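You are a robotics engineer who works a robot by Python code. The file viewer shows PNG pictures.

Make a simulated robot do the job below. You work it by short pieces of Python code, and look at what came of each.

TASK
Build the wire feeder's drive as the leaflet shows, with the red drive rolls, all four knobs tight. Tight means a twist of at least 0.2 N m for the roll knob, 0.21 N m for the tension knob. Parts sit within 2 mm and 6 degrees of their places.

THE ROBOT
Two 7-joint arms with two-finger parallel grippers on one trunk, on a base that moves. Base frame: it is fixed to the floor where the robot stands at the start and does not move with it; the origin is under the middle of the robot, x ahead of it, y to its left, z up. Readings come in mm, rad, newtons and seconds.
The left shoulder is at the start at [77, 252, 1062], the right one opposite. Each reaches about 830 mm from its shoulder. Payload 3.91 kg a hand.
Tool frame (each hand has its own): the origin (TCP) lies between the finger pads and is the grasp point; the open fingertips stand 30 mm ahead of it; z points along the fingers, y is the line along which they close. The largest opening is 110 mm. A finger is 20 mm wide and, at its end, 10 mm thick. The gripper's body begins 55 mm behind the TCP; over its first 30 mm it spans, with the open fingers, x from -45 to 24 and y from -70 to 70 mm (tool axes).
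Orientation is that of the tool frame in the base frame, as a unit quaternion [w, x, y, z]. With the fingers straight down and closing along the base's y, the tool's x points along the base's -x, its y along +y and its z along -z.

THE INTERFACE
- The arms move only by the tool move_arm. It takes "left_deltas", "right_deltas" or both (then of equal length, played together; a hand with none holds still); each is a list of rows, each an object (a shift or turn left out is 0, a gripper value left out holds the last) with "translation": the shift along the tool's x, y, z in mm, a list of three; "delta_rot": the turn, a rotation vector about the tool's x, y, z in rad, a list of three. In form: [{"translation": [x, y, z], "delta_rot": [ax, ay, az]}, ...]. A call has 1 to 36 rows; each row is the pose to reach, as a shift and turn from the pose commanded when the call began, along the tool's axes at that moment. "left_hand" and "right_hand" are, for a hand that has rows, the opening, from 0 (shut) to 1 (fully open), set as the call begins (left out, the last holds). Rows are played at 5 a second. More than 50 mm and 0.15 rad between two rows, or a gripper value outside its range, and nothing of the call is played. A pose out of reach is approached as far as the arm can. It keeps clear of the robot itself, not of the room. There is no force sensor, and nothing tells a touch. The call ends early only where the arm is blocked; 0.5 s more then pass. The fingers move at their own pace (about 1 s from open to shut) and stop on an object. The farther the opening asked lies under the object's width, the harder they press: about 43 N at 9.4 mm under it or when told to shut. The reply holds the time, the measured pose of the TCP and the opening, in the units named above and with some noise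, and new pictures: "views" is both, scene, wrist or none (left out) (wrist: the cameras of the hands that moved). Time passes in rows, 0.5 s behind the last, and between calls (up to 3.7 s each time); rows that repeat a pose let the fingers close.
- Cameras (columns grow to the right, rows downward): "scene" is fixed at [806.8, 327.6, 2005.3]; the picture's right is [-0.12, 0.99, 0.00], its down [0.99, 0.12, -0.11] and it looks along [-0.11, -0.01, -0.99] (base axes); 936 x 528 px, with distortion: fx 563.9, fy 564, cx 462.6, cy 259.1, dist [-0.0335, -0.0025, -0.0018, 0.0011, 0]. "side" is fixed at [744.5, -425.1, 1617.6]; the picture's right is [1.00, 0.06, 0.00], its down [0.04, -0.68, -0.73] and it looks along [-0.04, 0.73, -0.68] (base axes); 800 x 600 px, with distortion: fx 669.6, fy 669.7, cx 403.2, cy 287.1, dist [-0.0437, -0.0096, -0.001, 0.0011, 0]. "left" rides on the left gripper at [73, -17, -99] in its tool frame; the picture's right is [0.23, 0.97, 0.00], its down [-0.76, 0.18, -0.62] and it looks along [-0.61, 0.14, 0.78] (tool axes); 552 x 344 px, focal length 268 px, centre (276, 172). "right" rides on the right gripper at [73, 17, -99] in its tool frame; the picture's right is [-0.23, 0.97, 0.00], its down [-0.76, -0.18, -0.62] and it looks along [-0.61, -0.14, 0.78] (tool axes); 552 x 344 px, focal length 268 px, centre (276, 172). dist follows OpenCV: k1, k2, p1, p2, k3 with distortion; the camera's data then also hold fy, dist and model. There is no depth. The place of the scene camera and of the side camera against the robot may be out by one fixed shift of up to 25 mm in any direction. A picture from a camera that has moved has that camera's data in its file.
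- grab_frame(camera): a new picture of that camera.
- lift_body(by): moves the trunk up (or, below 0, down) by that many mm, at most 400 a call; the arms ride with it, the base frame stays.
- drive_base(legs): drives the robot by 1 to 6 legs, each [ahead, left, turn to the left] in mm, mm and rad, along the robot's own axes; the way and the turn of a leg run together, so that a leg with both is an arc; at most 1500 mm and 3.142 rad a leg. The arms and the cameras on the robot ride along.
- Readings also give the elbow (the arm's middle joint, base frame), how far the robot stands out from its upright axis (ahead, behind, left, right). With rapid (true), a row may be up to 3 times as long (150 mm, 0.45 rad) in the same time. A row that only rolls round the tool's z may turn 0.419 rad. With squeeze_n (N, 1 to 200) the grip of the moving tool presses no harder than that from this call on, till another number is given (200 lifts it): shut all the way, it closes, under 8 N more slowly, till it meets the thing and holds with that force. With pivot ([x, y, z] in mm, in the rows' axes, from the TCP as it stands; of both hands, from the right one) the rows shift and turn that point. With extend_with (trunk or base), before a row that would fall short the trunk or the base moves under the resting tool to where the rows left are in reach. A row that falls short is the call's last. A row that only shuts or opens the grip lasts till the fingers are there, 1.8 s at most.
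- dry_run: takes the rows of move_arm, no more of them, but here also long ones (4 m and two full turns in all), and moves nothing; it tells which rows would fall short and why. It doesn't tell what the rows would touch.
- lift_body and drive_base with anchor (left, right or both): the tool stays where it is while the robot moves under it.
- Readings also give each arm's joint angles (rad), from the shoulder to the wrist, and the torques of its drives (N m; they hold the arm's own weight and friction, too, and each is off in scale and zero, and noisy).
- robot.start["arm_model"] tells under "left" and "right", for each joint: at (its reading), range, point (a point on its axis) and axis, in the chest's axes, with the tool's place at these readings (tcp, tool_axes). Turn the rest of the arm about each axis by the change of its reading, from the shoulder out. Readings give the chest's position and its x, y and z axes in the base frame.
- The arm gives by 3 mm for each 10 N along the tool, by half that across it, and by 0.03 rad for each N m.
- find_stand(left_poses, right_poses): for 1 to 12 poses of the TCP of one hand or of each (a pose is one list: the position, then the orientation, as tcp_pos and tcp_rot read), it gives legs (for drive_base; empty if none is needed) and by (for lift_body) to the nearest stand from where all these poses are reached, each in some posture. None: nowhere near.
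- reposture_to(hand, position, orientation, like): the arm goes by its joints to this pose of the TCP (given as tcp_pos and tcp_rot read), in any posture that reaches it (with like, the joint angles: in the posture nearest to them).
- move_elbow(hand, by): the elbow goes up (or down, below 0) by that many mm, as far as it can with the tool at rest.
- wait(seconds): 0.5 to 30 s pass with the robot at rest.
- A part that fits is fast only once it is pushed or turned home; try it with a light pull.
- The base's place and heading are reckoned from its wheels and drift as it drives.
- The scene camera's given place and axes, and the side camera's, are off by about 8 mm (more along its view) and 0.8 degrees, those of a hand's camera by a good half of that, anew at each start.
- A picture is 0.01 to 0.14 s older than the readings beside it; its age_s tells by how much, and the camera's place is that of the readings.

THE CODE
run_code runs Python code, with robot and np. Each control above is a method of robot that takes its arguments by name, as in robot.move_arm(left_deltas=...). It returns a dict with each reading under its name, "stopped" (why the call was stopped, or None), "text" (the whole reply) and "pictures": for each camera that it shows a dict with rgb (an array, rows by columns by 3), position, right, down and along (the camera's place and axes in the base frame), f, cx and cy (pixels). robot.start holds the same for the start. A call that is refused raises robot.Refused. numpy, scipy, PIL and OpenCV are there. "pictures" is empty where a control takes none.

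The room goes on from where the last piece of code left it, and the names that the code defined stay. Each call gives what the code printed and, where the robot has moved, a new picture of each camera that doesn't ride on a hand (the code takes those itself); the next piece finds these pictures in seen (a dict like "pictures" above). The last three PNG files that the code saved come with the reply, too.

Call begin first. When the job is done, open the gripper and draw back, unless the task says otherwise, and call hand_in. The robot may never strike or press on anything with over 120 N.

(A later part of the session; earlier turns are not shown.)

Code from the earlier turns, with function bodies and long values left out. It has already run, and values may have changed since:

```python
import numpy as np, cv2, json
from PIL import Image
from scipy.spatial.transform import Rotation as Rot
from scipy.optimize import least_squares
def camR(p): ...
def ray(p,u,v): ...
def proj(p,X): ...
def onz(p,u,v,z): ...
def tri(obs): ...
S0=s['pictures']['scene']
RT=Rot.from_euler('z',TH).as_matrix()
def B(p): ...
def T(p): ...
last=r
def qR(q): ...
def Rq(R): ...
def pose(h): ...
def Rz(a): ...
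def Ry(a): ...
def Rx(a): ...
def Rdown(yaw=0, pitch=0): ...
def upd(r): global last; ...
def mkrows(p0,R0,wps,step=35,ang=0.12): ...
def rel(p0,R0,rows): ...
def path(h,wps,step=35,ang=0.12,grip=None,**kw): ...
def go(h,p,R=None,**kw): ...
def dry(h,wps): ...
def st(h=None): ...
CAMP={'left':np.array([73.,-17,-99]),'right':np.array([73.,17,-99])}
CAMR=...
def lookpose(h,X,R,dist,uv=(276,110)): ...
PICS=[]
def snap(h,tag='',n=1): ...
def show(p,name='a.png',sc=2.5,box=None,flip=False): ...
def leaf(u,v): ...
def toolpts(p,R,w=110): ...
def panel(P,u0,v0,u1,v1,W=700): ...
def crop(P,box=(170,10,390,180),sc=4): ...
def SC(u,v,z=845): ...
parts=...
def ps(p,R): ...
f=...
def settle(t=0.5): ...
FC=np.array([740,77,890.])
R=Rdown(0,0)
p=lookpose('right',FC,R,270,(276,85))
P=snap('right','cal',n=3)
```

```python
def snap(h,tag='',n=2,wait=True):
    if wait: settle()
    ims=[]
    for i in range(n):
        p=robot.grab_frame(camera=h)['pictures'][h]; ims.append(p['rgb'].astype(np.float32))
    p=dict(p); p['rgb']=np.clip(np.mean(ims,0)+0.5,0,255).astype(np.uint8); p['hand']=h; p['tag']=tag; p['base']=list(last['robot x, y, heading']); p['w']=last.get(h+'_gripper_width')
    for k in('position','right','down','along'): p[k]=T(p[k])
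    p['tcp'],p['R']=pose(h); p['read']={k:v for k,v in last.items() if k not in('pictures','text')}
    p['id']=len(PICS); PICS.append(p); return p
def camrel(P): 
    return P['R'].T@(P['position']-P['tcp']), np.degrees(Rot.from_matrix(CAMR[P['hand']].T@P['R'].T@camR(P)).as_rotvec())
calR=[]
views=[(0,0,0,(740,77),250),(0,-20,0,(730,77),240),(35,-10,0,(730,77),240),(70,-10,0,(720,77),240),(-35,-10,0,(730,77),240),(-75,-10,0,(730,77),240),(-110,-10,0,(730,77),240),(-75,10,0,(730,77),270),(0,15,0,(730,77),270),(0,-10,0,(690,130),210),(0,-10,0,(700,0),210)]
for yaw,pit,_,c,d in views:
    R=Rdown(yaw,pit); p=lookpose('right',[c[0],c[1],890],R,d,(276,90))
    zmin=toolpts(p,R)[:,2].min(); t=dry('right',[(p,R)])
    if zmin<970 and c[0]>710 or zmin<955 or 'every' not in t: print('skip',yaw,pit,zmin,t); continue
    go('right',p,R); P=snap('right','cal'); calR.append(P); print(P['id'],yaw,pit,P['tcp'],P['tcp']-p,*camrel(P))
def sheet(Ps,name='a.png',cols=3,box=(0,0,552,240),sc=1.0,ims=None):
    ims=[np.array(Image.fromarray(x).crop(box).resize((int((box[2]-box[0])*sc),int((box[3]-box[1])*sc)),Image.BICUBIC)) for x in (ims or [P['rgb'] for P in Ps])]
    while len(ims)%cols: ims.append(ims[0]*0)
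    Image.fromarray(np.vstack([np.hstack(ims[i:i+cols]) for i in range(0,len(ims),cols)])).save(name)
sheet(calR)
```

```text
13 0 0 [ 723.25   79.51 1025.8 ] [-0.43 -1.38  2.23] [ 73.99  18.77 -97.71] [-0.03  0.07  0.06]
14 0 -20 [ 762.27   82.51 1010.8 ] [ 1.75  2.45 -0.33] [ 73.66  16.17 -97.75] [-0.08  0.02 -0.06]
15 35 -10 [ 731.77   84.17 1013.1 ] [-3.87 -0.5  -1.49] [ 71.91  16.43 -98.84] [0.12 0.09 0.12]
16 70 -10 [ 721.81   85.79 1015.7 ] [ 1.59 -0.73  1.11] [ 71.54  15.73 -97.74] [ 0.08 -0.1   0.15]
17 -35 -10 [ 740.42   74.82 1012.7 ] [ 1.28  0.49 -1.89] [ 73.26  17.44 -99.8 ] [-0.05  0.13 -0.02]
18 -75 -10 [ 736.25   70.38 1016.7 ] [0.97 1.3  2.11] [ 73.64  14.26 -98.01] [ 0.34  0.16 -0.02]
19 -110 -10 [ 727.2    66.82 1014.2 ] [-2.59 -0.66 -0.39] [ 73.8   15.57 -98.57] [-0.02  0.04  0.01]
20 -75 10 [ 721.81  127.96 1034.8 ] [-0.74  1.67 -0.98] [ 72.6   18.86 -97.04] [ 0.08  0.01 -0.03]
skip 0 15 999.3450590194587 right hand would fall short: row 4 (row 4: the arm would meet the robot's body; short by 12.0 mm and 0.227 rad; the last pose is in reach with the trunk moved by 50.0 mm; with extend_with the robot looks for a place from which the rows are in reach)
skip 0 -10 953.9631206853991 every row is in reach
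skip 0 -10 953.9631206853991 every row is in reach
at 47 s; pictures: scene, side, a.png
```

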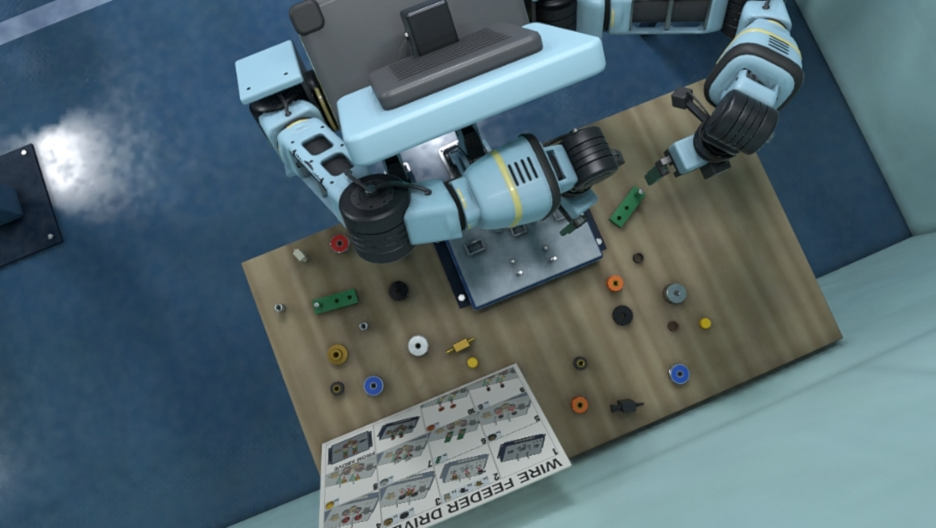

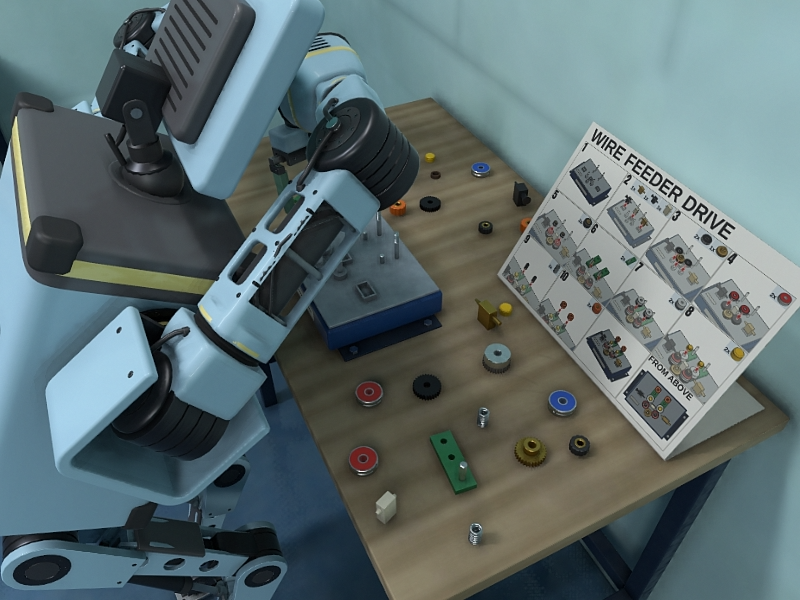

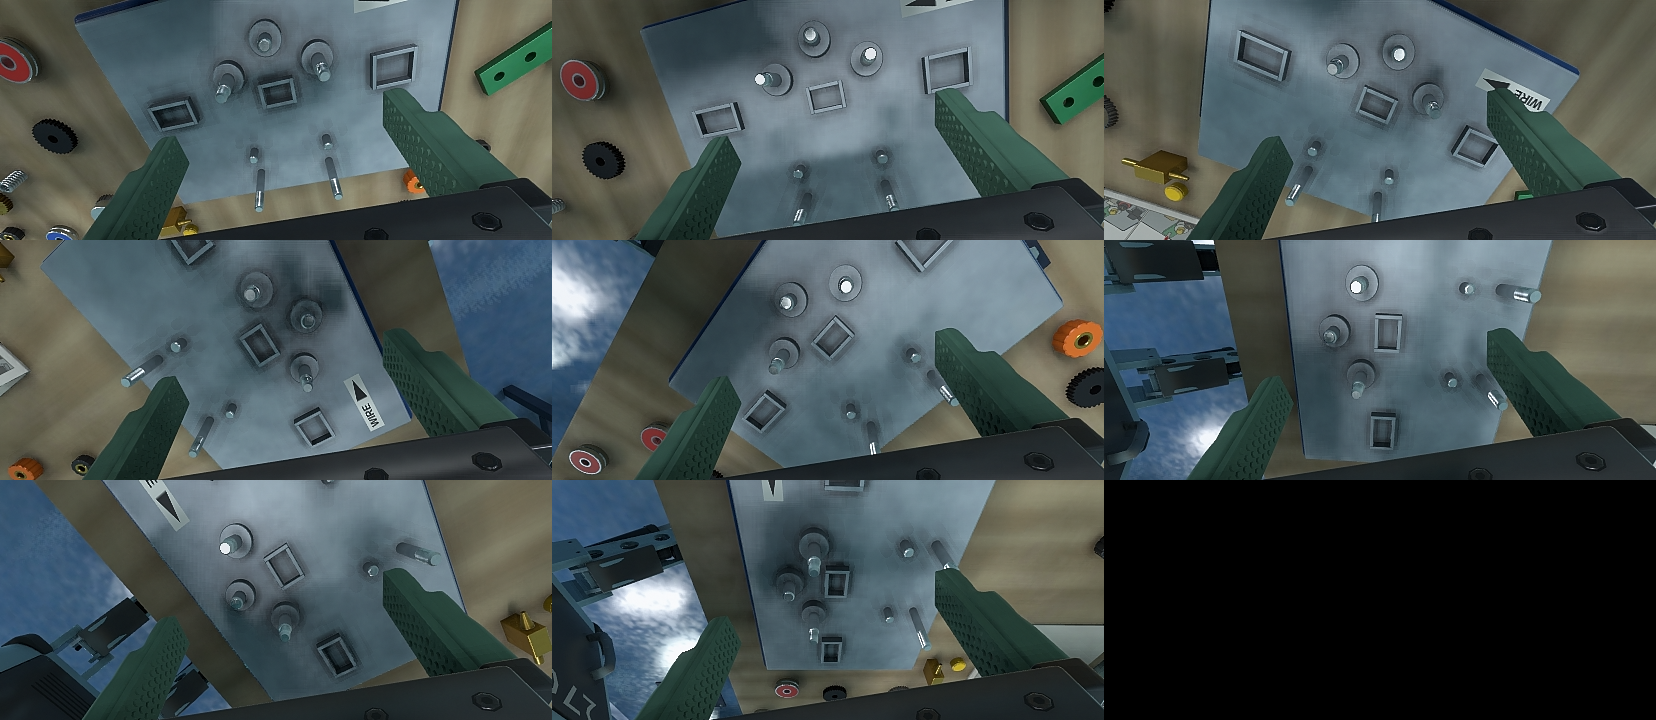

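```python
def zoom(P,box,sc,name=None,marks=None,gain=1.0,grid=20,curves=None):
    rgb=P['rgb'] if isinstance(P,dict) else P
    box=[int(round(x)) for x in box]
    im=np.array(Image.fromarray(rgb).crop(box).resize(((box[2]-box[0])*sc,(box[3]-box[1])*sc),Image.BICUBIC))
    im=np.clip(im.astype(float)*gain,0,255).astype(np.uint8)
    f=lambda u,v:((u+0.5-box[0])*sc-0.5,(v+0.5-box[1])*sc-0.5)
    if grid:
        for u in range(-(-box[0]//grid)*grid,box[2],grid):
            x=int(f(u,0)[0]); cv2.line(im,(x,0),(x,8),(255,255,0),1); cv2.putText(im,str(u),(x+2,18),0,0.4,(255,255,0),1)
        for v in range(-(-box[1]//grid)*grid,box[3],grid):
            y=int(f(0,v)[1]); cv2.line(im,(0,y),(8,y),(255,255,0),1); cv2.putText(im,str(v),(10,y+4),0,0.4,(255,255,0),1)
    if marks is not None:
        for u,v in marks:
            x,y=f(u,v)
            if abs(x)<1e4 and abs(y)<1e4: cv2.circle(im,(int(x*16),int(y*16)),20,(255,0,255),-1,cv2.LINE_AA,4)
    if curves is not None:
        for i,c in enumerate(curves):
            col=(255,0,255)
            if isinstance(c,tuple): c,col=c
            pts=np.array([f(u,v) for u,v in c])
            if np.abs(pts).max()<1e4: cv2.polylines(im,[(pts*16).astype(np.int32)],False,col,1,cv2.LINE_AA,4)
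    if name: Image.fromarray(im).save(name)
    return im
zoom(PICS[13],(130,0,450,220),5,'a.png',gain=1.3);zoom(PICS[14],(120,0,440,230),5,'b.png',gain=1.2);zoom(PICS[18],(180,10,460,230),5,'c.png',gain=1.2);
```

```text
at 47 s; pictures: a.png, b.png, c.png
```

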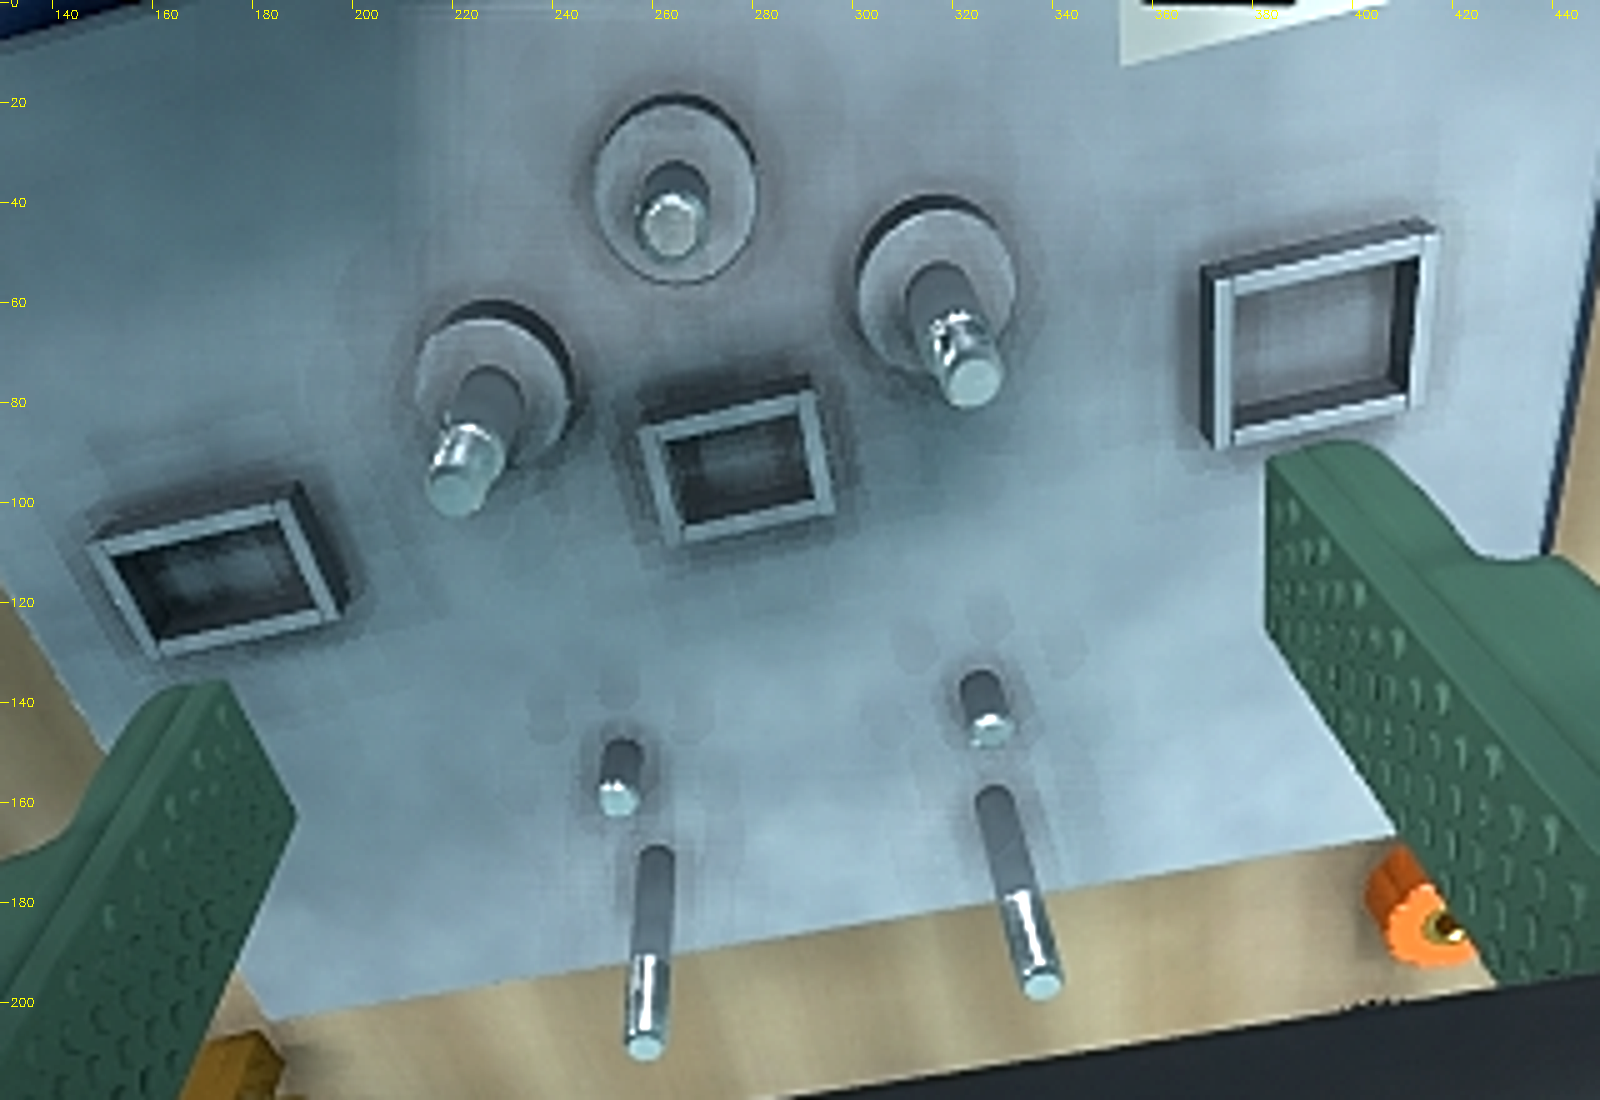

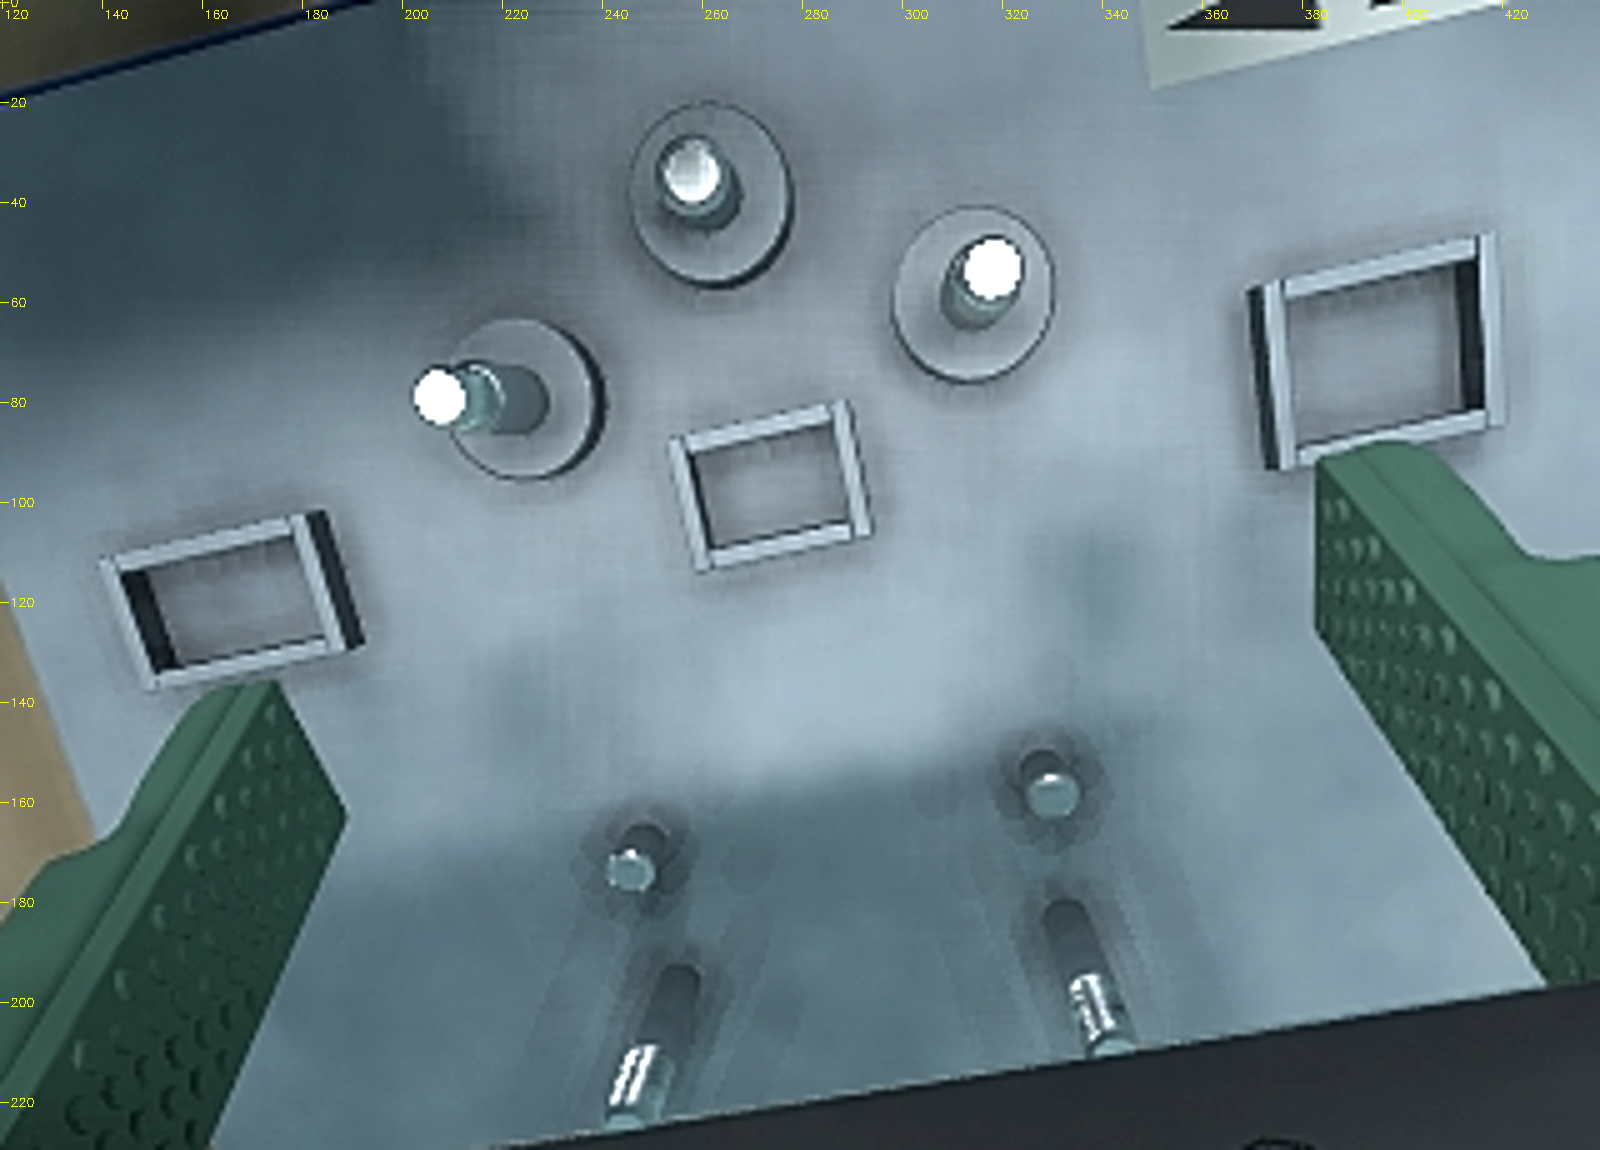

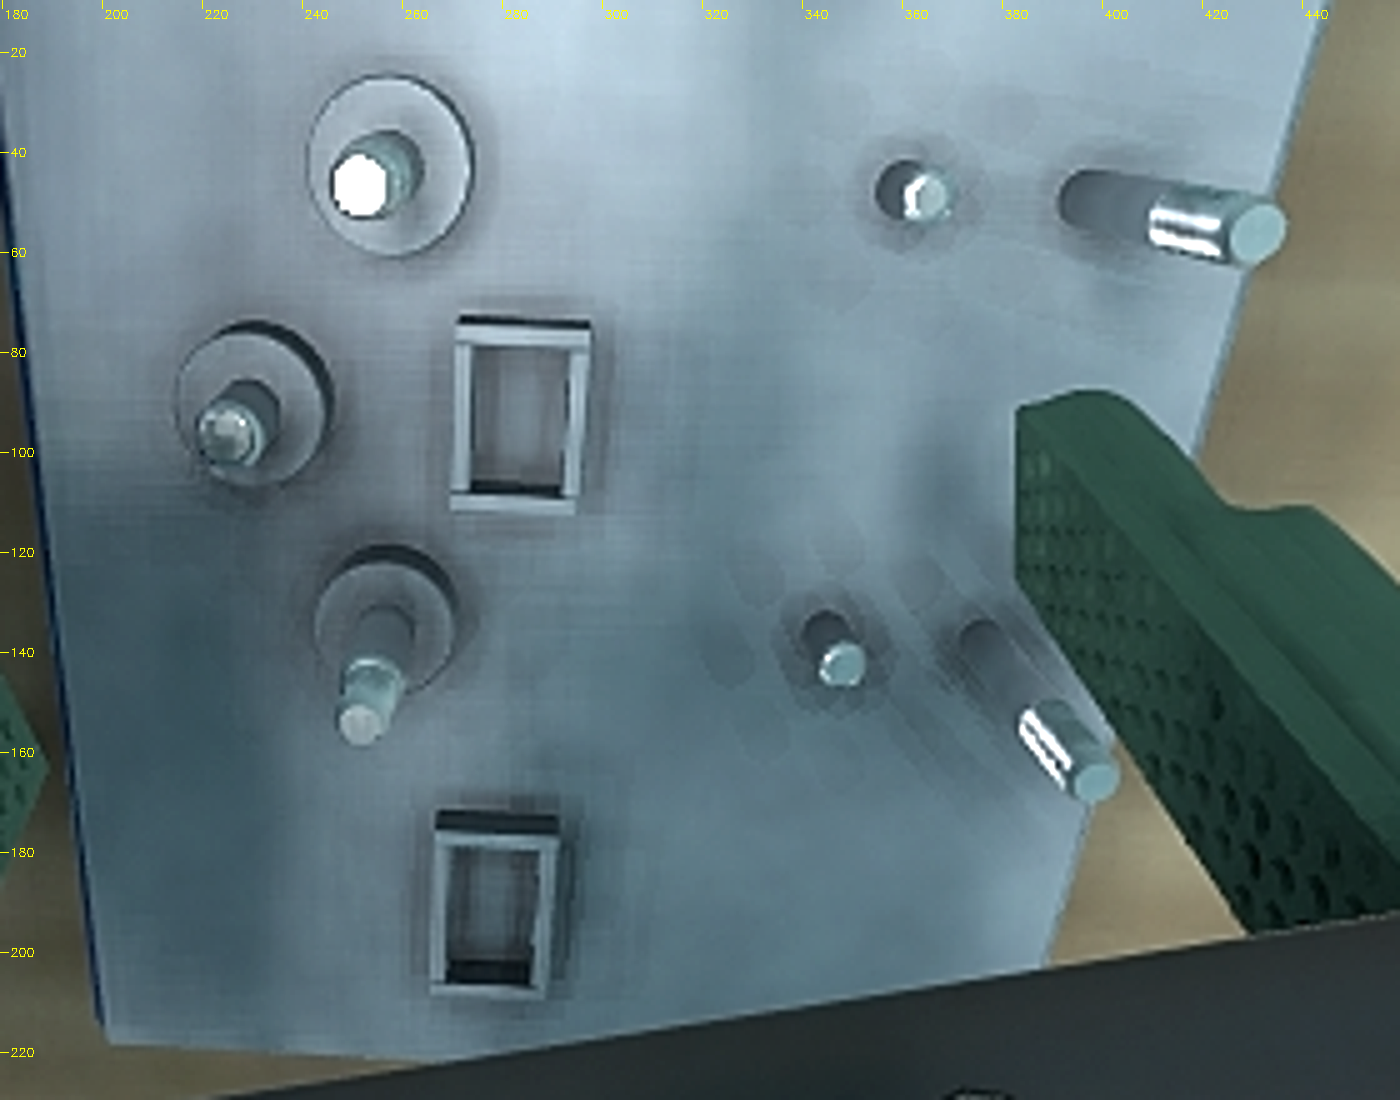

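```python
def zp(box,sc,d): return {k:(box[0]+(x+0.5)/sc-0.5,box[1]+(y+0.5)/sc-0.5) for k,(x,y) in d.items()}
ob={13:zp((130,0),5,dict(P=(672,228),L=(974,380),R=(455,490),sL=(988,730),sR=(618,800),tL=(1042,985),tR=(645,1047),m0=(640,430),m1=(812,390),m2=(835,512),m3=(668,546),o0=(88,543),o1=(288,500),o2=(342,615),o3=(152,660),i0=(1214,281),i1=(1440,232),i2=(1422,405),i3=(1214,449),bP=(676,193),bL=(937,292),bR=(492,395))),
14:zp((120,0),5,dict(P=(690,172),L=(994,268),R=(438,398),sL=(1053,797),sR=(630,872),m0=(668,438),m1=(848,400),m2=(872,535),m3=(698,573),o0=(100,560),o1=(305,513),o2=(345,648),o3=(145,692),i0=(1262,286),i1=(1495,233),i2=(1505,425),i3=(1280,470),bP=(708,190),bL=(974,290),bR=(520,397))),
18:zp((180,10),5,dict(L=(360,187),P=(226,438),R=(360,724),sL=(928,195),sR=(843,663),tL=(1256,231),tR=(1096,780),m1=(455,325),m2=(592,331),m3=(576,516),m0=(450,509),o1=(434,829),o2=(560,836),o3=(545,999),o0=(429,994),bL=(388,165),bP=(250,410),bR=(385,628)))}
names=list(ob[13])
def corr(P,c):
    Q=dict(P); Rc=camR(P); Q['position']=P['position']+Rc@c[:3]; R2=Rc@Rot.from_rotvec(np.radians(c[3:6])).as_matrix()
    Q['right'],Q['down'],Q['along']=R2.T
    return Q
X0=np.array([tri([(PICS[i],*ob[i][n]) for i in ob if n in ob[i]])[0] for n in names])
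def res(x):
    c=x[:6];X=x[6:].reshape(-1,3);r=[]
    for i in ob:
        Q=corr(PICS[i],c); idx=[names.index(n) for n in ob[i]]
        r.append((proj(Q,X[idx])-np.array(list(ob[i].values()))).ravel())
    r.append(c/np.array([4,4,4,.5,.5,.5])*0.3); return np.concatenate(r)
o=least_squares(res,np.r_[np.zeros(6),X0.ravel()]); print(o.x[:6],np.sqrt(np.mean(o.fun**2)))
X1=dict(zip(names,o.x[6:].reshape(-1,3)))
for n in names: print(n,X1[n])
c0=o.x[:6]
```

```text
[ 2.33 -6.01 18.81 -0.45 -0.04 -1.33] 0.649200122318893
P [697.26  79.17 927.82]
L [716.85 112.07 945.34]
R [717.44  46.91 945.67]
sL [786.64 112.19 916.6 ]
sR [787.23  47.96 918.04]
tL [810.43 113.42 954.08]
tR [811.82  49.35 953.86]
m0 [726.77  66.71 912.36]
m1 [726.55  92.42 911.14]
m2 [745.39  92.68 911.85]
m3 [745.65  66.63 912.1 ]
o0 [726.85 -22.39 912.1 ]
o1 [726.46  11.42 912.04]
o2 [747.18  11.08 910.99]
o3 [747.43 -21.5  913.48]
i0 [723.51 149.43 909.06]
i1 [723.15 179.04 909.18]
i2 [747.51 179.51 908.93]
i3 [747.54 149.45 910.36]
bP [697.06  79.04 910.83]
bL [716.54 111.77 911.05]
bR [717.38  47.18 912.23]
at 47 s; pictures: none, as the robot has not moved
```

```python
from scipy.ndimage import map_coordinates, gaussian_filter
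def gray(P):
    if 'g' not in P: P['g']=gaussian_filter(np.log(P['rgb'].astype(float).mean(2)+12),0.6)
    return P['g']
def gmask(P):
    # pixels that are not gripper
    if 'm' in P: return P['m']
    m=np.ones((344,552),np.uint8); h=P['hand']; w=P['w']
    Rc=CAMR[h]; cp=CAMP[h]
    def pj(X): c=(np.array(X,float)-cp)@Rc; return np.c_[c[:,0]/c[:,2]*267.7+276,c[:,1]/c[:,2]*267.7+172]
    a=P['rgb'].astype(int); green=((a[...,1]>a[...,0]*1.3+2)&(a[...,1]>a[...,2]*1.05))
    near=np.zeros((344,552),np.uint8)
    for sg in(-1,1):
        pts=pj([[x,sg*(w/2+y),z] for x in(-19,19) for y in(-7,26) for z in(38,-50)]); cv2.fillConvexPoly(near,cv2.convexHull(pts.astype(np.int32)),1)
    g=cv2.morphologyEx((green&(near>0)).astype(np.uint8),cv2.MORPH_OPEN,np.ones((3,3),np.uint8)); g=cv2.morphologyEx(g,cv2.MORPH_CLOSE,np.ones((7,7),np.uint8))
    m[g>0]=0
    poly=[[0,262],[60,243],[500,176],[552,185],[552,344],[0,344]] if h=='right' else [[0,195],[60,200],[500,262],[552,300],[552,344],[0,344]]
    cv2.fillPoly(m,[np.array(poly,np.int32)],0)
    m=cv2.erode(m,np.ones((7,7),np.uint8),borderValue=0); P['m']=m>0; return P['m']
def circ(c,r,z,n=24,a0=0,a1=360):
    t=np.radians(np.linspace(a0,a1,n,endpoint=False)); N=np.c_[np.cos(t),np.sin(t),0*t]
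    return np.array([c[0],c[1],z])+r*N, np.c_[-N[:,1],N[:,0],0*t], N
def seg(p,q,nrm,n):
    p=np.array(p,float);q=np.array(q,float); t=(np.arange(n)+0.5)/n*0.8+0.1
    return p+t[:,None]*(q-p), np.tile((q-p)/np.linalg.norm(q-p),(n,1)), np.tile(np.array(nrm,float),(n,1))
def rect(c,hu,hv,z,sg=1,n=7):
    u,v=c; S=[seg([u+a*hu,v-hv,z],[u+a*hu,v+hv,z],[a*sg,0,0],n) for a in(-1,1)]+[seg([u-hu,v+a*hv,z],[u+hu,v+a*hv,z],[0,a*sg,0],n) for a in(-1,1)]
    return tuple(np.vstack([s_[i] for s_ in S]) for i in range(3))
# model in feeder frame (origin: middle pocket centre on the plate); normals point from bright to dark
FM=dict(mu=9.5,mv=13,ou=10.3,ov=16.8,oc=-85,iu=12.2,iv=15,ic=85,t=3,zr=10,Su=-19,Sv=32.5,Pu=-39,rb=11,zb=10,zbP=10,rt=3.3,zS=44,rP=3.5,zP=27,su=51,zs=16,rs=3.2,tu=75,zt=53,rtt=3.3,u0=-75,u1=105,v0=-135,v1=135,lu0=-62,lu1=-46,lv0=68,lv1=120)
def fmodel(m):
    E={}
    for k,vc in(('m',0),('o',m['oc']),('i',m['ic'])):
        E[k+'out']=rect((0,vc),m[k+'u'],m[k+'v'],m['zr']); E[k+'in']=rect((0,vc),m[k+'u']-m['t'],m[k+'v']-m['t'],m['zr'],-1)
    for k,sg in(('L',1),('R',-1)):
        v=sg*m['Sv']
        E['b'+k]=circ((m['Su'],v),m['rb'],m['zb']); E['S'+k]=circ((m['Su'],v),m['rt'],m['zS'],12)
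        E['s'+k]=circ((m['su'],v),m['rs'],m['zs'],12); E['t'+k]=circ((m['tu'],v),m['rtt'],m['zt'],12)
    E['bP']=circ((m['Pu'],0),m['rb'],m['zbP']); E['P']=circ((m['Pu'],0),m['rP'],m['zP'],12)
    E['plate']=rect(((m['u0']+m['u1'])/2,(m['v0']+m['v1'])/2),(m['u1']-m['u0'])/2,(m['v1']-m['v0'])/2,0,n=25)
    E['label']=rect(((m['lu0']+m['lu1'])/2,(m['lv0']+m['lv1'])/2),(m['lu1']-m['lu0'])/2,(m['lv1']-m['lv0'])/2,0.3,n=10)
    return E
def cat(E,keys=None): 
    keys=keys or list(E); return [np.vstack([E[k][i] for k in keys]) for i in range(3)]+[np.concatenate([[k]*len(E[k][0]) for k in keys])]
def pj(C,X,f=267.7):
    c=(X-C[0])@C[1]; return np.c_[c[:,0]/c[:,2]*f+276,c[:,1]/c[:,2]*f+172]
def inF(C,F): 
    Rf=Rz(F[3]); return Rf.T@(C[0]-np.array(F[:3])),Rf.T@C[1]
def camof(P,c=np.zeros(6)):
    Rc=camR(P); return P['position']+Rc@c[:3],Rc@Rot.from_rotvec(np.radians(c[3:6])).as_matrix()
def draw(P,C,E,box=(0,0,552,260),sc=3,name=None,gain=1.2):
    X=cat(E)[0]; return zoom(P,box,sc,name,marks=pj(C,X),gain=gain)
for i,pts in((0,None),):
    P=PICS[12]
    print('label/plate from pictures')
Q=corr(PICS[16],c0); print([onz(Q,u,v,901) for u,v in((41,25),(410,180),(355,134),(346,141),(384,185),(371,193))])
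Q=corr(PICS[13],c0); print([onz(Q,u,v,901) for u,v in((78,23),(184,203),(354,12.5))])
Q=corr(PICS[15],c0); print([onz(Q,u,v,901) for u,v in((471,76),(95,157))])
```

```text
label/plate from pictures
[array([838.04, -45.74, 901.  ]), array([662.24, 200.89, 901.  ]), array([685.43, 138.22, 901.  ]), array([694.04, 140.09, 901.  ]), array([683.07, 194.71, 901.  ]), array([695.95, 196.97, 901.  ])]
[array([663.55, -43.47, 901.  ]), array([841.53, -46.35, 901.  ]), array([696.09, 140.23, 901.  ])]
[array([661.79, 198.53, 901.  ]), array([842.55, -44.61, 901.  ])]
at 47 s; pictures: none, as the robot has not moved
```

```python
FM.update(u0=-73.5,u1=105,v0=-123,v1=121,lu0=-54,lu1=-40,lv0=60,lv1=116)
F0=np.array([736.1,79.6,901.3,0.5])
def edges(P,C,X,Tg,N,rng=3,thr=0.03,pol=1,img=None,mask=True):
    g=gray(P) if img is None else img
    p=pj(C,X); t=pj(C,X+Tg*0.1)-p; t/=np.linalg.norm(t,axis=1)[:,None]+1e-9
    n=np.c_[t[:,1],-t[:,0]]; n*=np.sign(((pj(C,X+N*0.1)-p)*n).sum(1))[:,None]
    sN=np.arange(-rng-0.5,rng+0.51,0.25)
    prof=0
    for k in(-0.8,0,0.8):
        q=p[:,None,:]+sN[None,:,None]*n[:,None,:]+k*t[:,None,:]
        prof=prof+map_coordinates(g,[q[...,1],q[...,0]],order=1,mode='nearest')/3
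    d=(prof[:,:-4]-prof[:,4:]); sd=sN[2:-2]
    d=d*pol if pol else np.abs(d)
    d=gaussian_filter(d,(0,1))
    sc=d*np.exp(-0.5*(sd/(rng*0.9))**2)[None]
    ismax=np.zeros_like(d,bool); ismax[:,1:-1]=(d[:,1:-1]>=d[:,:-2])&(d[:,1:-1]>=d[:,2:])
    sc=np.where(ismax,sc,-1); i=np.clip(sc.argmax(1),1,len(sd)-2); j=np.arange(len(p))
    a,b,c=d[j,i-1],d[j,i],d[j,i+1]; off=sd[i]+0.25*np.clip(0.5*(a-c)/(a-2*b+c-1e-9),-1,1)
    ok=(sc[j,i]>0)&(b>thr)&(p[:,0]>3)&(p[:,0]<548)&(p[:,1]>3)&(p[:,1]<340)&(((X-C[0])@C[1])[:,2]>20)
    if mask: ok&=gmask(P)[np.clip(p[:,1].astype(int),0,343),np.clip(p[:,0].astype(int),0,551)]
    return ok,p+off[:,None]*n,n,b
def coarse(P,C,X,Tg,N,R=12):
    g=gray(P); p=pj(C,X); n=pj(C,X+N*0.1)-p; n/=np.linalg.norm(n,axis=1)[:,None]
    ok=(p[:,0]>3)&(p[:,0]<548)&(p[:,1]>3)&(p[:,1]<340); ok&=gmask(P)[np.clip(p[:,1].astype(int),0,343),np.clip(p[:,0].astype(int),0,551)]
    p,n=p[ok],n[ok]; gy,gx=np.gradient(gaussian_filter(g,0.7)); best=(-1e9,0,0)
    for dx in range(-R,R+1):
        for dy in range(-R,R+1):
            u=np.clip(np.round(p[:,0]+dx).astype(int),0,551);v=np.clip(np.round(p[:,1]+dy).astype(int),0,343)
            s_=np.clip(-(gx[v,u]*n[:,0]+gy[v,u]*n[:,1]),-0.05,0.1).sum()
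            if s_>best[0]: best=(s_,dx,dy)
    return best
def dC(C,d): return C[0]+C[1]@d[:3], C[1]@Rot.from_rotvec(np.radians(d[3:6])).as_matrix()
def fitpose(P,C0,M,sig=(3,0.4),R=12,rngs=(4,3,2,1.5)):
    X,Tg,N=M[:3]; d=np.zeros(6)
    if R:
        _,dx,dy=coarse(P,C0,X,Tg,N,R); z=np.median(((X-C0[0])@C0[1])[:,2]); d[0]=-dx*z/267.7; d[1]=-dy*z/267.7
    W=1/np.array([sig[0]]*3+[sig[1]]*3)
    for rng in rngs:
        ok,q,n,b=edges(P,dC(C0,d),X,Tg,N,rng)
        o=least_squares(lambda d:np.r_[((pj(dC(C0,d),X[ok])-q[ok])*n[ok]).sum(1),d*W*0.4],d,loss='soft_l1',f_scale=0.4); d=o.x
    return dC(C0,d),d,np.sqrt(np.mean(o.fun[:-6]**2)),ok.sum()
calR=[PICS[i] for i in range(12,21)]
M=cat(fmodel(FM)); ims=[]
for P in calR:
    C,d,e,n=fitpose(P,inF(camof(P,c0),F0),M); P['C']=C; print(P['id'],d,e,n); ims.append(draw(P,C,fmodel(FM),(0,0,552,240),2))
sheet(None,ims=ims[:8],cols=2,box=(0,0,1104,480),sc=0.8)
```

```text
12 [-4.27 -4.8   0.05 -0.78  1.32  0.69] 0.5807167661613569 354
13 [-5.44 -1.89 -0.1  -0.52  1.2   0.71] 0.6086960378024845 337
14 [-1.96  2.08 -0.53  0.57  0.75  0.3 ] 0.6808066348664479 294
15 [-0.81 -0.66 -0.48 -0.61  0.22  0.16] 0.6032497945552175 317
16 [ 2.95  0.71 -0.68 -0.14 -0.56 -0.38] 0.5387959127989197 299
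17 [-7.36 -0.24 -1.59  0.19  1.89  0.96] 0.6016305376491676 271
18 [-4.47  2.72 -0.12  0.77  1.19  0.58] 0.583740476313485 241
19 [-3.66  1.35  0.17  0.81  0.9   0.54] 0.5530636089718465 246
20 [-10.46   4.47   0.3    1.52   1.97   1.55] 0.4828476529795999 286
at 47 s; pictures: a.png
```

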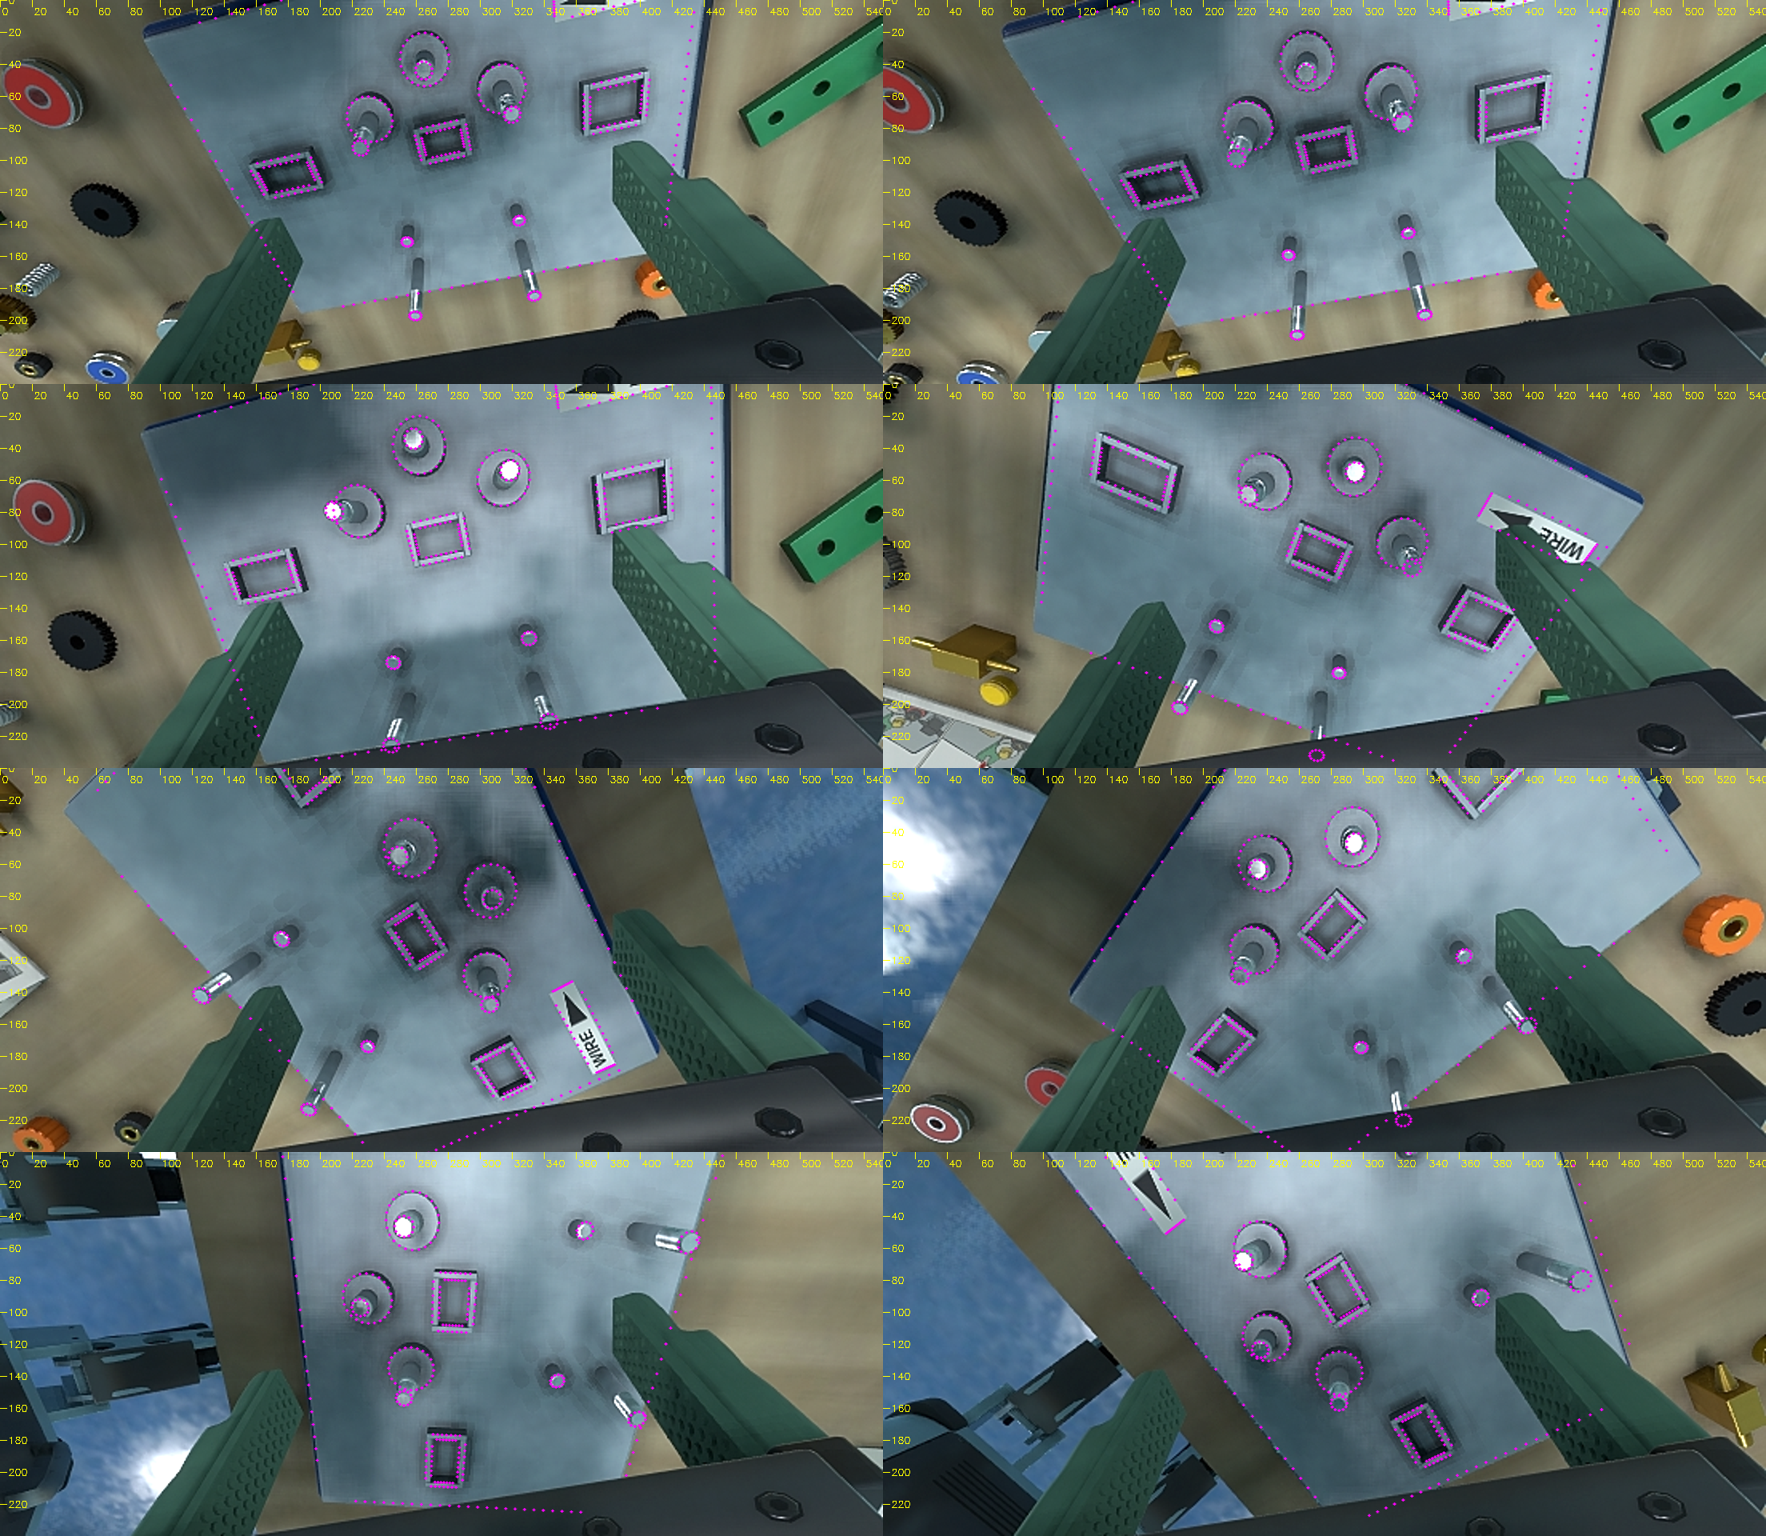

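```python
def gray(P):
    if 'gb' not in P: P['gb']=gaussian_filter(np.log(P['rgb'][...,2].astype(float)*0.75+P['rgb'][...,1]*0.25+15),0.5)
    return P['gb']
FM.update(v1=126,u1=101,v0=-125)
def prior_cam(P,c,src='cam'):
    if src=='cam': return camof(P,c)
    h=P['hand']; Rc=P['R']@CAMR[h]; return P['tcp']+P['R']@CAMP[h]+Rc@c[:3],Rc@Rot.from_rotvec(np.radians(c[3:6])).as_matrix()
def ddiff(C,C0): return np.r_[C0[1].T@(C[0]-C0[0]),np.degrees(Rot.from_matrix(C0[1].T@C[1]).as_rotvec())]
def gn(fun,x,it=4,eps=1e-3,nrob=None,fs=0.35):
    for _ in range(it):
        r=fun(x); J=np.array([(fun(x+eps*np.eye(len(x))[i])-r)/eps for i in range(len(x))]).T
        w=np.ones(len(r)); 
        if nrob: w[:nrob]=1/np.sqrt(1+(r[:nrob]/fs)**2)
        A=J*w[:,None]; H=A.T@A+1e-8*np.eye(len(x)); x=x-np.linalg.solve(H,A.T@(r*w))
    return x,fun(x),np.linalg.inv(H)
def BA(Ps,FM,HE,F,rng=2,sig=(1.0,0.15),src='cam',free=None,it=2,plate_rng=None):
    keys=[k for k in (free if free is not None else FM)]; hands=sorted({P['hand'] for P in Ps}); M=cat(fmodel(FM)); O=[]
    for P in Ps:
        ok,q,n,b=edges(P,P['C'],*M[:3],rng,thr=0.05)
        if plate_rng:
            ok2,q2,n2,b2=edges(P,P['C'],*M[:3],plate_rng,thr=0.08); s_=(M[3]=='plate')|(M[3]=='label'); ok[s_]=ok2[s_];q[s_]=q2[s_]
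        O.append((ok,q[ok],n[ok]))
    nk=len(keys); nh=len(hands); W=0.6/np.array([sig[0]]*3+[sig[1]]*3); cache={}
    def fun(x):
        m=dict(FM); m.update(zip(keys,x[:nk])); kk=x[:nk].tobytes()
        if kk not in cache: cache.clear(); cache[kk]=cat(fmodel(m))[0]
        X=cache[kk]; Fx=x[nk:nk+4]; he=dict(zip(hands,x[nk+4:nk+4+6*nh].reshape(-1,6))); D=x[nk+4+6*nh:].reshape(-1,6); r=[];pr=[]
        for P,(ok,q,n),d in zip(Ps,O,D):
            C=dC(P['C'],d); r.append(((pj(C,X[ok])-q)*n).sum(1)); pr.append(ddiff(C,inF(prior_cam(P,he[P['hand']],src),Fx))*W)
        for h in hands: pr.append(he[h]*0.6/np.array([6,6,6,1,1,1]))
        pr.append((x[:nk]-np.array([FM[k] for k in keys]))*0.05)
        return np.concatenate(r+pr)
    x=np.r_[[FM[k] for k in keys],F,np.concatenate([HE[h] for h in hands]),np.zeros(6*len(Ps))]; nrob=sum(o[0].sum() for o in O)
    x,r,cov=gn(fun,x,it,nrob=nrob)
    m=dict(FM); m.update(zip(keys,x[:nk])); he=dict(HE); he.update(zip(hands,x[nk+4:nk+4+6*nh].reshape(-1,6)))
    for P,d in zip(Ps,x[nk+4+6*nh:].reshape(-1,6)): P['C']=dC(P['C'],d)
    print('rms',np.sqrt(np.mean(r[:nrob]**2)).round(3),'med',np.median(np.abs(r[:nrob])).round(3),'he',he,'sd',np.sqrt(np.diag(cov))[nk+4:nk+10]*0.6,'F',x[nk:nk+4])
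    return m,he,x[nk:nk+4]
HE={'right':c0.copy(),'left':np.zeros(6)}; F=F0.copy()
import time; t0=time.time()
for rng,pr in((3,7),(2.5,4),(2,2),(1.5,None)):
    FM,HE,F=BA(calR,FM,HE,F,rng,plate_rng=pr,sig=(1.5,0.3))
print({k:round(v,2) for k,v in FM.items()},time.time()-t0)
for P in calR: print(P['id'],ddiff(P['C'],inF(prior_cam(P,HE['right']),F)), ddiff(P['C'],inF(prior_cam(P,HE['right'],'tcp'),F)) if 'tcp' in P else '')
```

```text
rms 0.552 med 0.162 he {'right': array([ 0.4 ,  1.95,  5.44,  0.31, -0.02,  0.38]), 'left': array([0., 0., 0., 0., 0., 0.])} sd [0.81 1.96 4.41 0.11 0.28 0.44] F [736.69  78.82 906.41  -1.03]
rms 0.392 med 0.142 he {'right': array([0.21, 2.59, 2.99, 0.34, 0.05, 0.23]), 'left': array([0., 0., 0., 0., 0., 0.])} sd [0.81 1.95 4.4  0.11 0.28 0.43] F [736.62  78.71 905.69  -0.86]
rms 0.311 med 0.14 he {'right': array([0.18, 2.74, 2.24, 0.34, 0.08, 0.18]), 'left': array([0., 0., 0., 0., 0., 0.])} sd [0.81 1.95 4.4  0.11 0.28 0.43] F [736.62  78.69 905.41  -0.8 ]
rms 0.268 med 0.137 he {'right': array([0.18, 2.77, 1.99, 0.34, 0.09, 0.15]), 'left': array([0., 0., 0., 0., 0., 0.])} sd [0.81 1.95 4.4  0.11 0.28 0.43] F [736.62  78.7  905.34  -0.77]
{'mu': np.float64(10.18), 'mv': np.float64(14.11), 'ou': np.float64(11.19), 'ov': np.float64(18.09), 'oc': np.float64(-91.28), 'iu': np.float64(13.16), 'iv': np.float64(16.12), 'ic': np.float64(91.37), 't': np.float64(2.71), 'zr': np.float64(8.95), 'Su': np.float64(-20.41), 'Sv': np.float64(34.73), 'Pu': np.float64(-41.72), 'rb': np.float64(11.43), 'zb': np.float64(9.05), 'zbP': np.float64(9.06), 'rt': np.float64(2.97), 'zS': np.float64(47.8), 'rP': np.float64(3.47), 'zP': np.float64(27.23), 'su': np.float64(54.94), 'zs': np.float64(15.09), 'rs': np.float64(3.65), 'tu': np.float64(81.57), 'zt': np.float64(54.05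), 'rtt': np.float64(2.91), 'u0': np.float64(-79.01), 'u1': np.float64(108.58), 'v0': np.float64(-133.32), 'v1': np.float64(133.93), 'lu0': np.float64(-56.64), 'lu1': np.float64(-42.62), 'lv0': np.float64(64.62), 'lv1': np.float64(124.48)} 5.333159685134888
12 [ 0.79 -0.6   0.4  -0.14 -0.02 -0.03] 
13 [-1.01  0.5   0.84 -0.12 -0.02  0.02] [ 0.49 -1.37  1.01 -0.15  0.05  0.08]
14 [ 0.22 -0.19 -0.25  0.04  0.03  0.02] [-0.73 -1.32  0.45 -0.03  0.05 -0.03]
15 [-0.42  0.47  0.35 -0.07  0.01  0.05] [-0.72  1.3   1.22  0.05  0.1   0.17]
16 [ 0.91 -0.05 -0.16 -0.06  0.03 -0.04] [-0.02  0.51  1.89  0.01 -0.07  0.1 ]
17 [-0.56 -0.31 -0.13  0.13  0.07  0.04] [-0.18 -0.09 -0.97  0.09  0.2   0.03]
18 [ 0.22  0.65  0.11  0.05  0.02 -0.01] [-2.59  0.03  0.9   0.39  0.18 -0.03]
19 [ 0.54 -0.65 -0.25  0.11 -0.06  0.02] [-1.03 -1.27 -0.2   0.09 -0.02  0.04]
20 [-0.68  0.35 -0.78  0.09 -0.05 -0.07] [ 1.22 -0.89  0.74  0.17 -0.04 -0.1 ]
at 47 s; pictures: none, as the robot has not moved
```

```python
for h,sg in(('left',-1),('right',1)):
    az=np.arctan2(17*sg,73); el=np.radians(38.57)
    al=np.array([-np.cos(az)*np.sin(el),-np.sin(az)*np.sin(el),np.cos(el)]); ri=np.array([-np.sin(az),np.cos(az),0]); CAMR[h]=np.array([ri,np.cross(al,ri),al]).T
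print(CAMR['right'].round(4).tolist())
def orth(R): u,_,v=np.linalg.svd(R); return u@v
def camR(p): return orth(np.array([p['right'],p['down'],p['along']],float).T)
def toolof(P):
    R=camR(P)@CAMR[P['hand']].T; return P['position']-R@CAMP[P['hand']],R
def cpose(h):
    p=dict(robot.grab_frame(camera=h)['pictures'][h]); p['hand']=h
    for k in('position','right','down','along'): p[k]=T(p[k])
    return toolof(p)
CMD={h:cpose(h) for h in('left','right')}
def path(h,wps,step=35,ang=0.12,grip=None,hold=0,**kw):
    p0,R0=CMD[h]; rows=mkrows(p0,R0,wps,step,ang); rows+=[rows[-1]]*hold
    while rows:
        n=min(36,len(rows))
        while n>1 and max(np.linalg.norm(Rot.from_matrix(R0.T@R).as_rotvec()) for p,R in rows[:n])>2.8: n-=1
        a={h+'_deltas':rel(p0,R0,rows[:n])}
        if grip is not None: a[h+'_hand']=grip
        r=upd(robot.move_arm(**a,**kw))
        if r['stopped'] or 'short' in r['text']:
            print(r['text'][:300]); CMD[h]=cpose(h); r['bad']=True; return r
        p0,R0=rows[n-1]; CMD[h]=(p0,orth(R0)); rows=rows[n:]
    return r
def dry(h,wps):
    p0,R0=CMD[h]; rows=mkrows(p0,R0,wps,150,0.4)
    return robot.dry_run(**{h+'_deltas':rel(p0,R0,rows)})['text']
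def err(h,P=None):
    p,R=toolof(P) if P else cpose(h); return np.r_[p-CMD[h][0],np.degrees(Rot.from_matrix(R@CMD[h][1].T).as_rotvec())]
views=[(-20,-5,(735,77),330,(276,90)),(0,0,(735,77),260,(380,60)),(0,0,(735,77),260,(150,60)),(0,-35,(735,77),240,(276,90)),(0,-25,(735,77),300,(276,140)),(60,10,(735,77),270,(276,90)),(-90,-25,(735,77),240,(276,90)),(0,-5,(715,77),228,(276,70))]
for yaw,pit,c,d,uv in views:
    R=Rdown(yaw,pit); p=lookpose('right',[c[0],c[1],905],R,d,uv)
    zmin=toolpts(p,R)[:,2].min(); t=dry('right',[(p,R)])
    if zmin<975 or 'every' not in t: print('skip',yaw,pit,zmin,t); continue
    go('right',p,R); P=snap('right','cal'); calR.append(P); print(P['id'],yaw,pit,P['tcp'],err('right',P),T(last['chest position']))
    P['C'],d,e,n=fitpose(P,inF(camof(P,HE['right']),F),cat(fmodel(FM)),sig=(1.5,0.3),R=6); print('    ',d,e,n)
```

```text
[[-0.2268, -0.7615, -0.6072], [0.9739, -0.1773, -0.1414], [0.0, -0.6235, 0.7818]]
21 -20 -5 [ 714.56   94.6  1117.5 ] [ 0.57 -0.95  1.08 -0.03 -0.35  0.1 ] [ 399.6    11.62 1078.5 ]
     [-0.74 -1.08  0.51  0.07  0.11  0.04] 0.22209140927210963 411
22 0 0 [ 724.08  -12.82 1043.6 ] [ 1.62 -0.96  1.69  0.03 -0.1   0.28] [ 399.65   11.71 1078.  ]
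     [-0.76 -2.09  0.39 -0.23  0.13  0.11] 0.23931696890039453 325
skip 0 0 1005.4022714076009 right hand would fall short: row 2 (row 2: the arm would meet the robot's body; short by 29.0 mm and 0.0 rad; the last pose is in reach with the trunk moved by 100.0 mm; with extend_with the robot looks for a place from which the rows are in reach)
23 0 -35 [ 796.17   78.73 1017.3 ] [-0.77  0.06  3.01  0.08 -0.36  0.3 ] [ 400.62   12.43 1075.  ]
     [-1.17 -0.5  -0.61 -0.03  0.09  0.07] 0.2912885534337407 371
24 0 -25 [ 727.11   90.63 1082.9 ] [-0.38 -4.91  1.53 -0.08 -0.44  0.36] [ 400.71   12.38 1075.  ]
     [-0.39 -0.87 -0.03  0.02  0.27  0.15] 0.24236706887437287 353
25 60 10 [ 704.95   35.24 1054.2 ] [-1.32 -2.3   2.21 -0.13 -0.22  0.3 ] [ 400.76   12.47 1074.7 ]
     [-1.1  -0.39  1.99 -0.28  0.09 -0.12] 0.2679983504204437 388
26 -90 -25 [ 737.16   33.77 1024.8 ] [ 1.14 -1.1   1.23 -0.02 -0.28  0.18] [ 399.99   12.32 1072.4 ]
     [-1.96 -0.86 -0.57  0.1   0.03 -0.09] 0.24932421972940128 254
27 0 -5 [ 730.14   73.99 1025.3 ] [ 0.04 -1.26  3.52 -0.01 -0.24  0.34] [ 400.27   11.59 1075.5 ]
     [-0.06 -0.76 -0.04 -0.09  0.08  0.22] 0.22428891162187062 356
at 67 s; pictures: scene, side
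```

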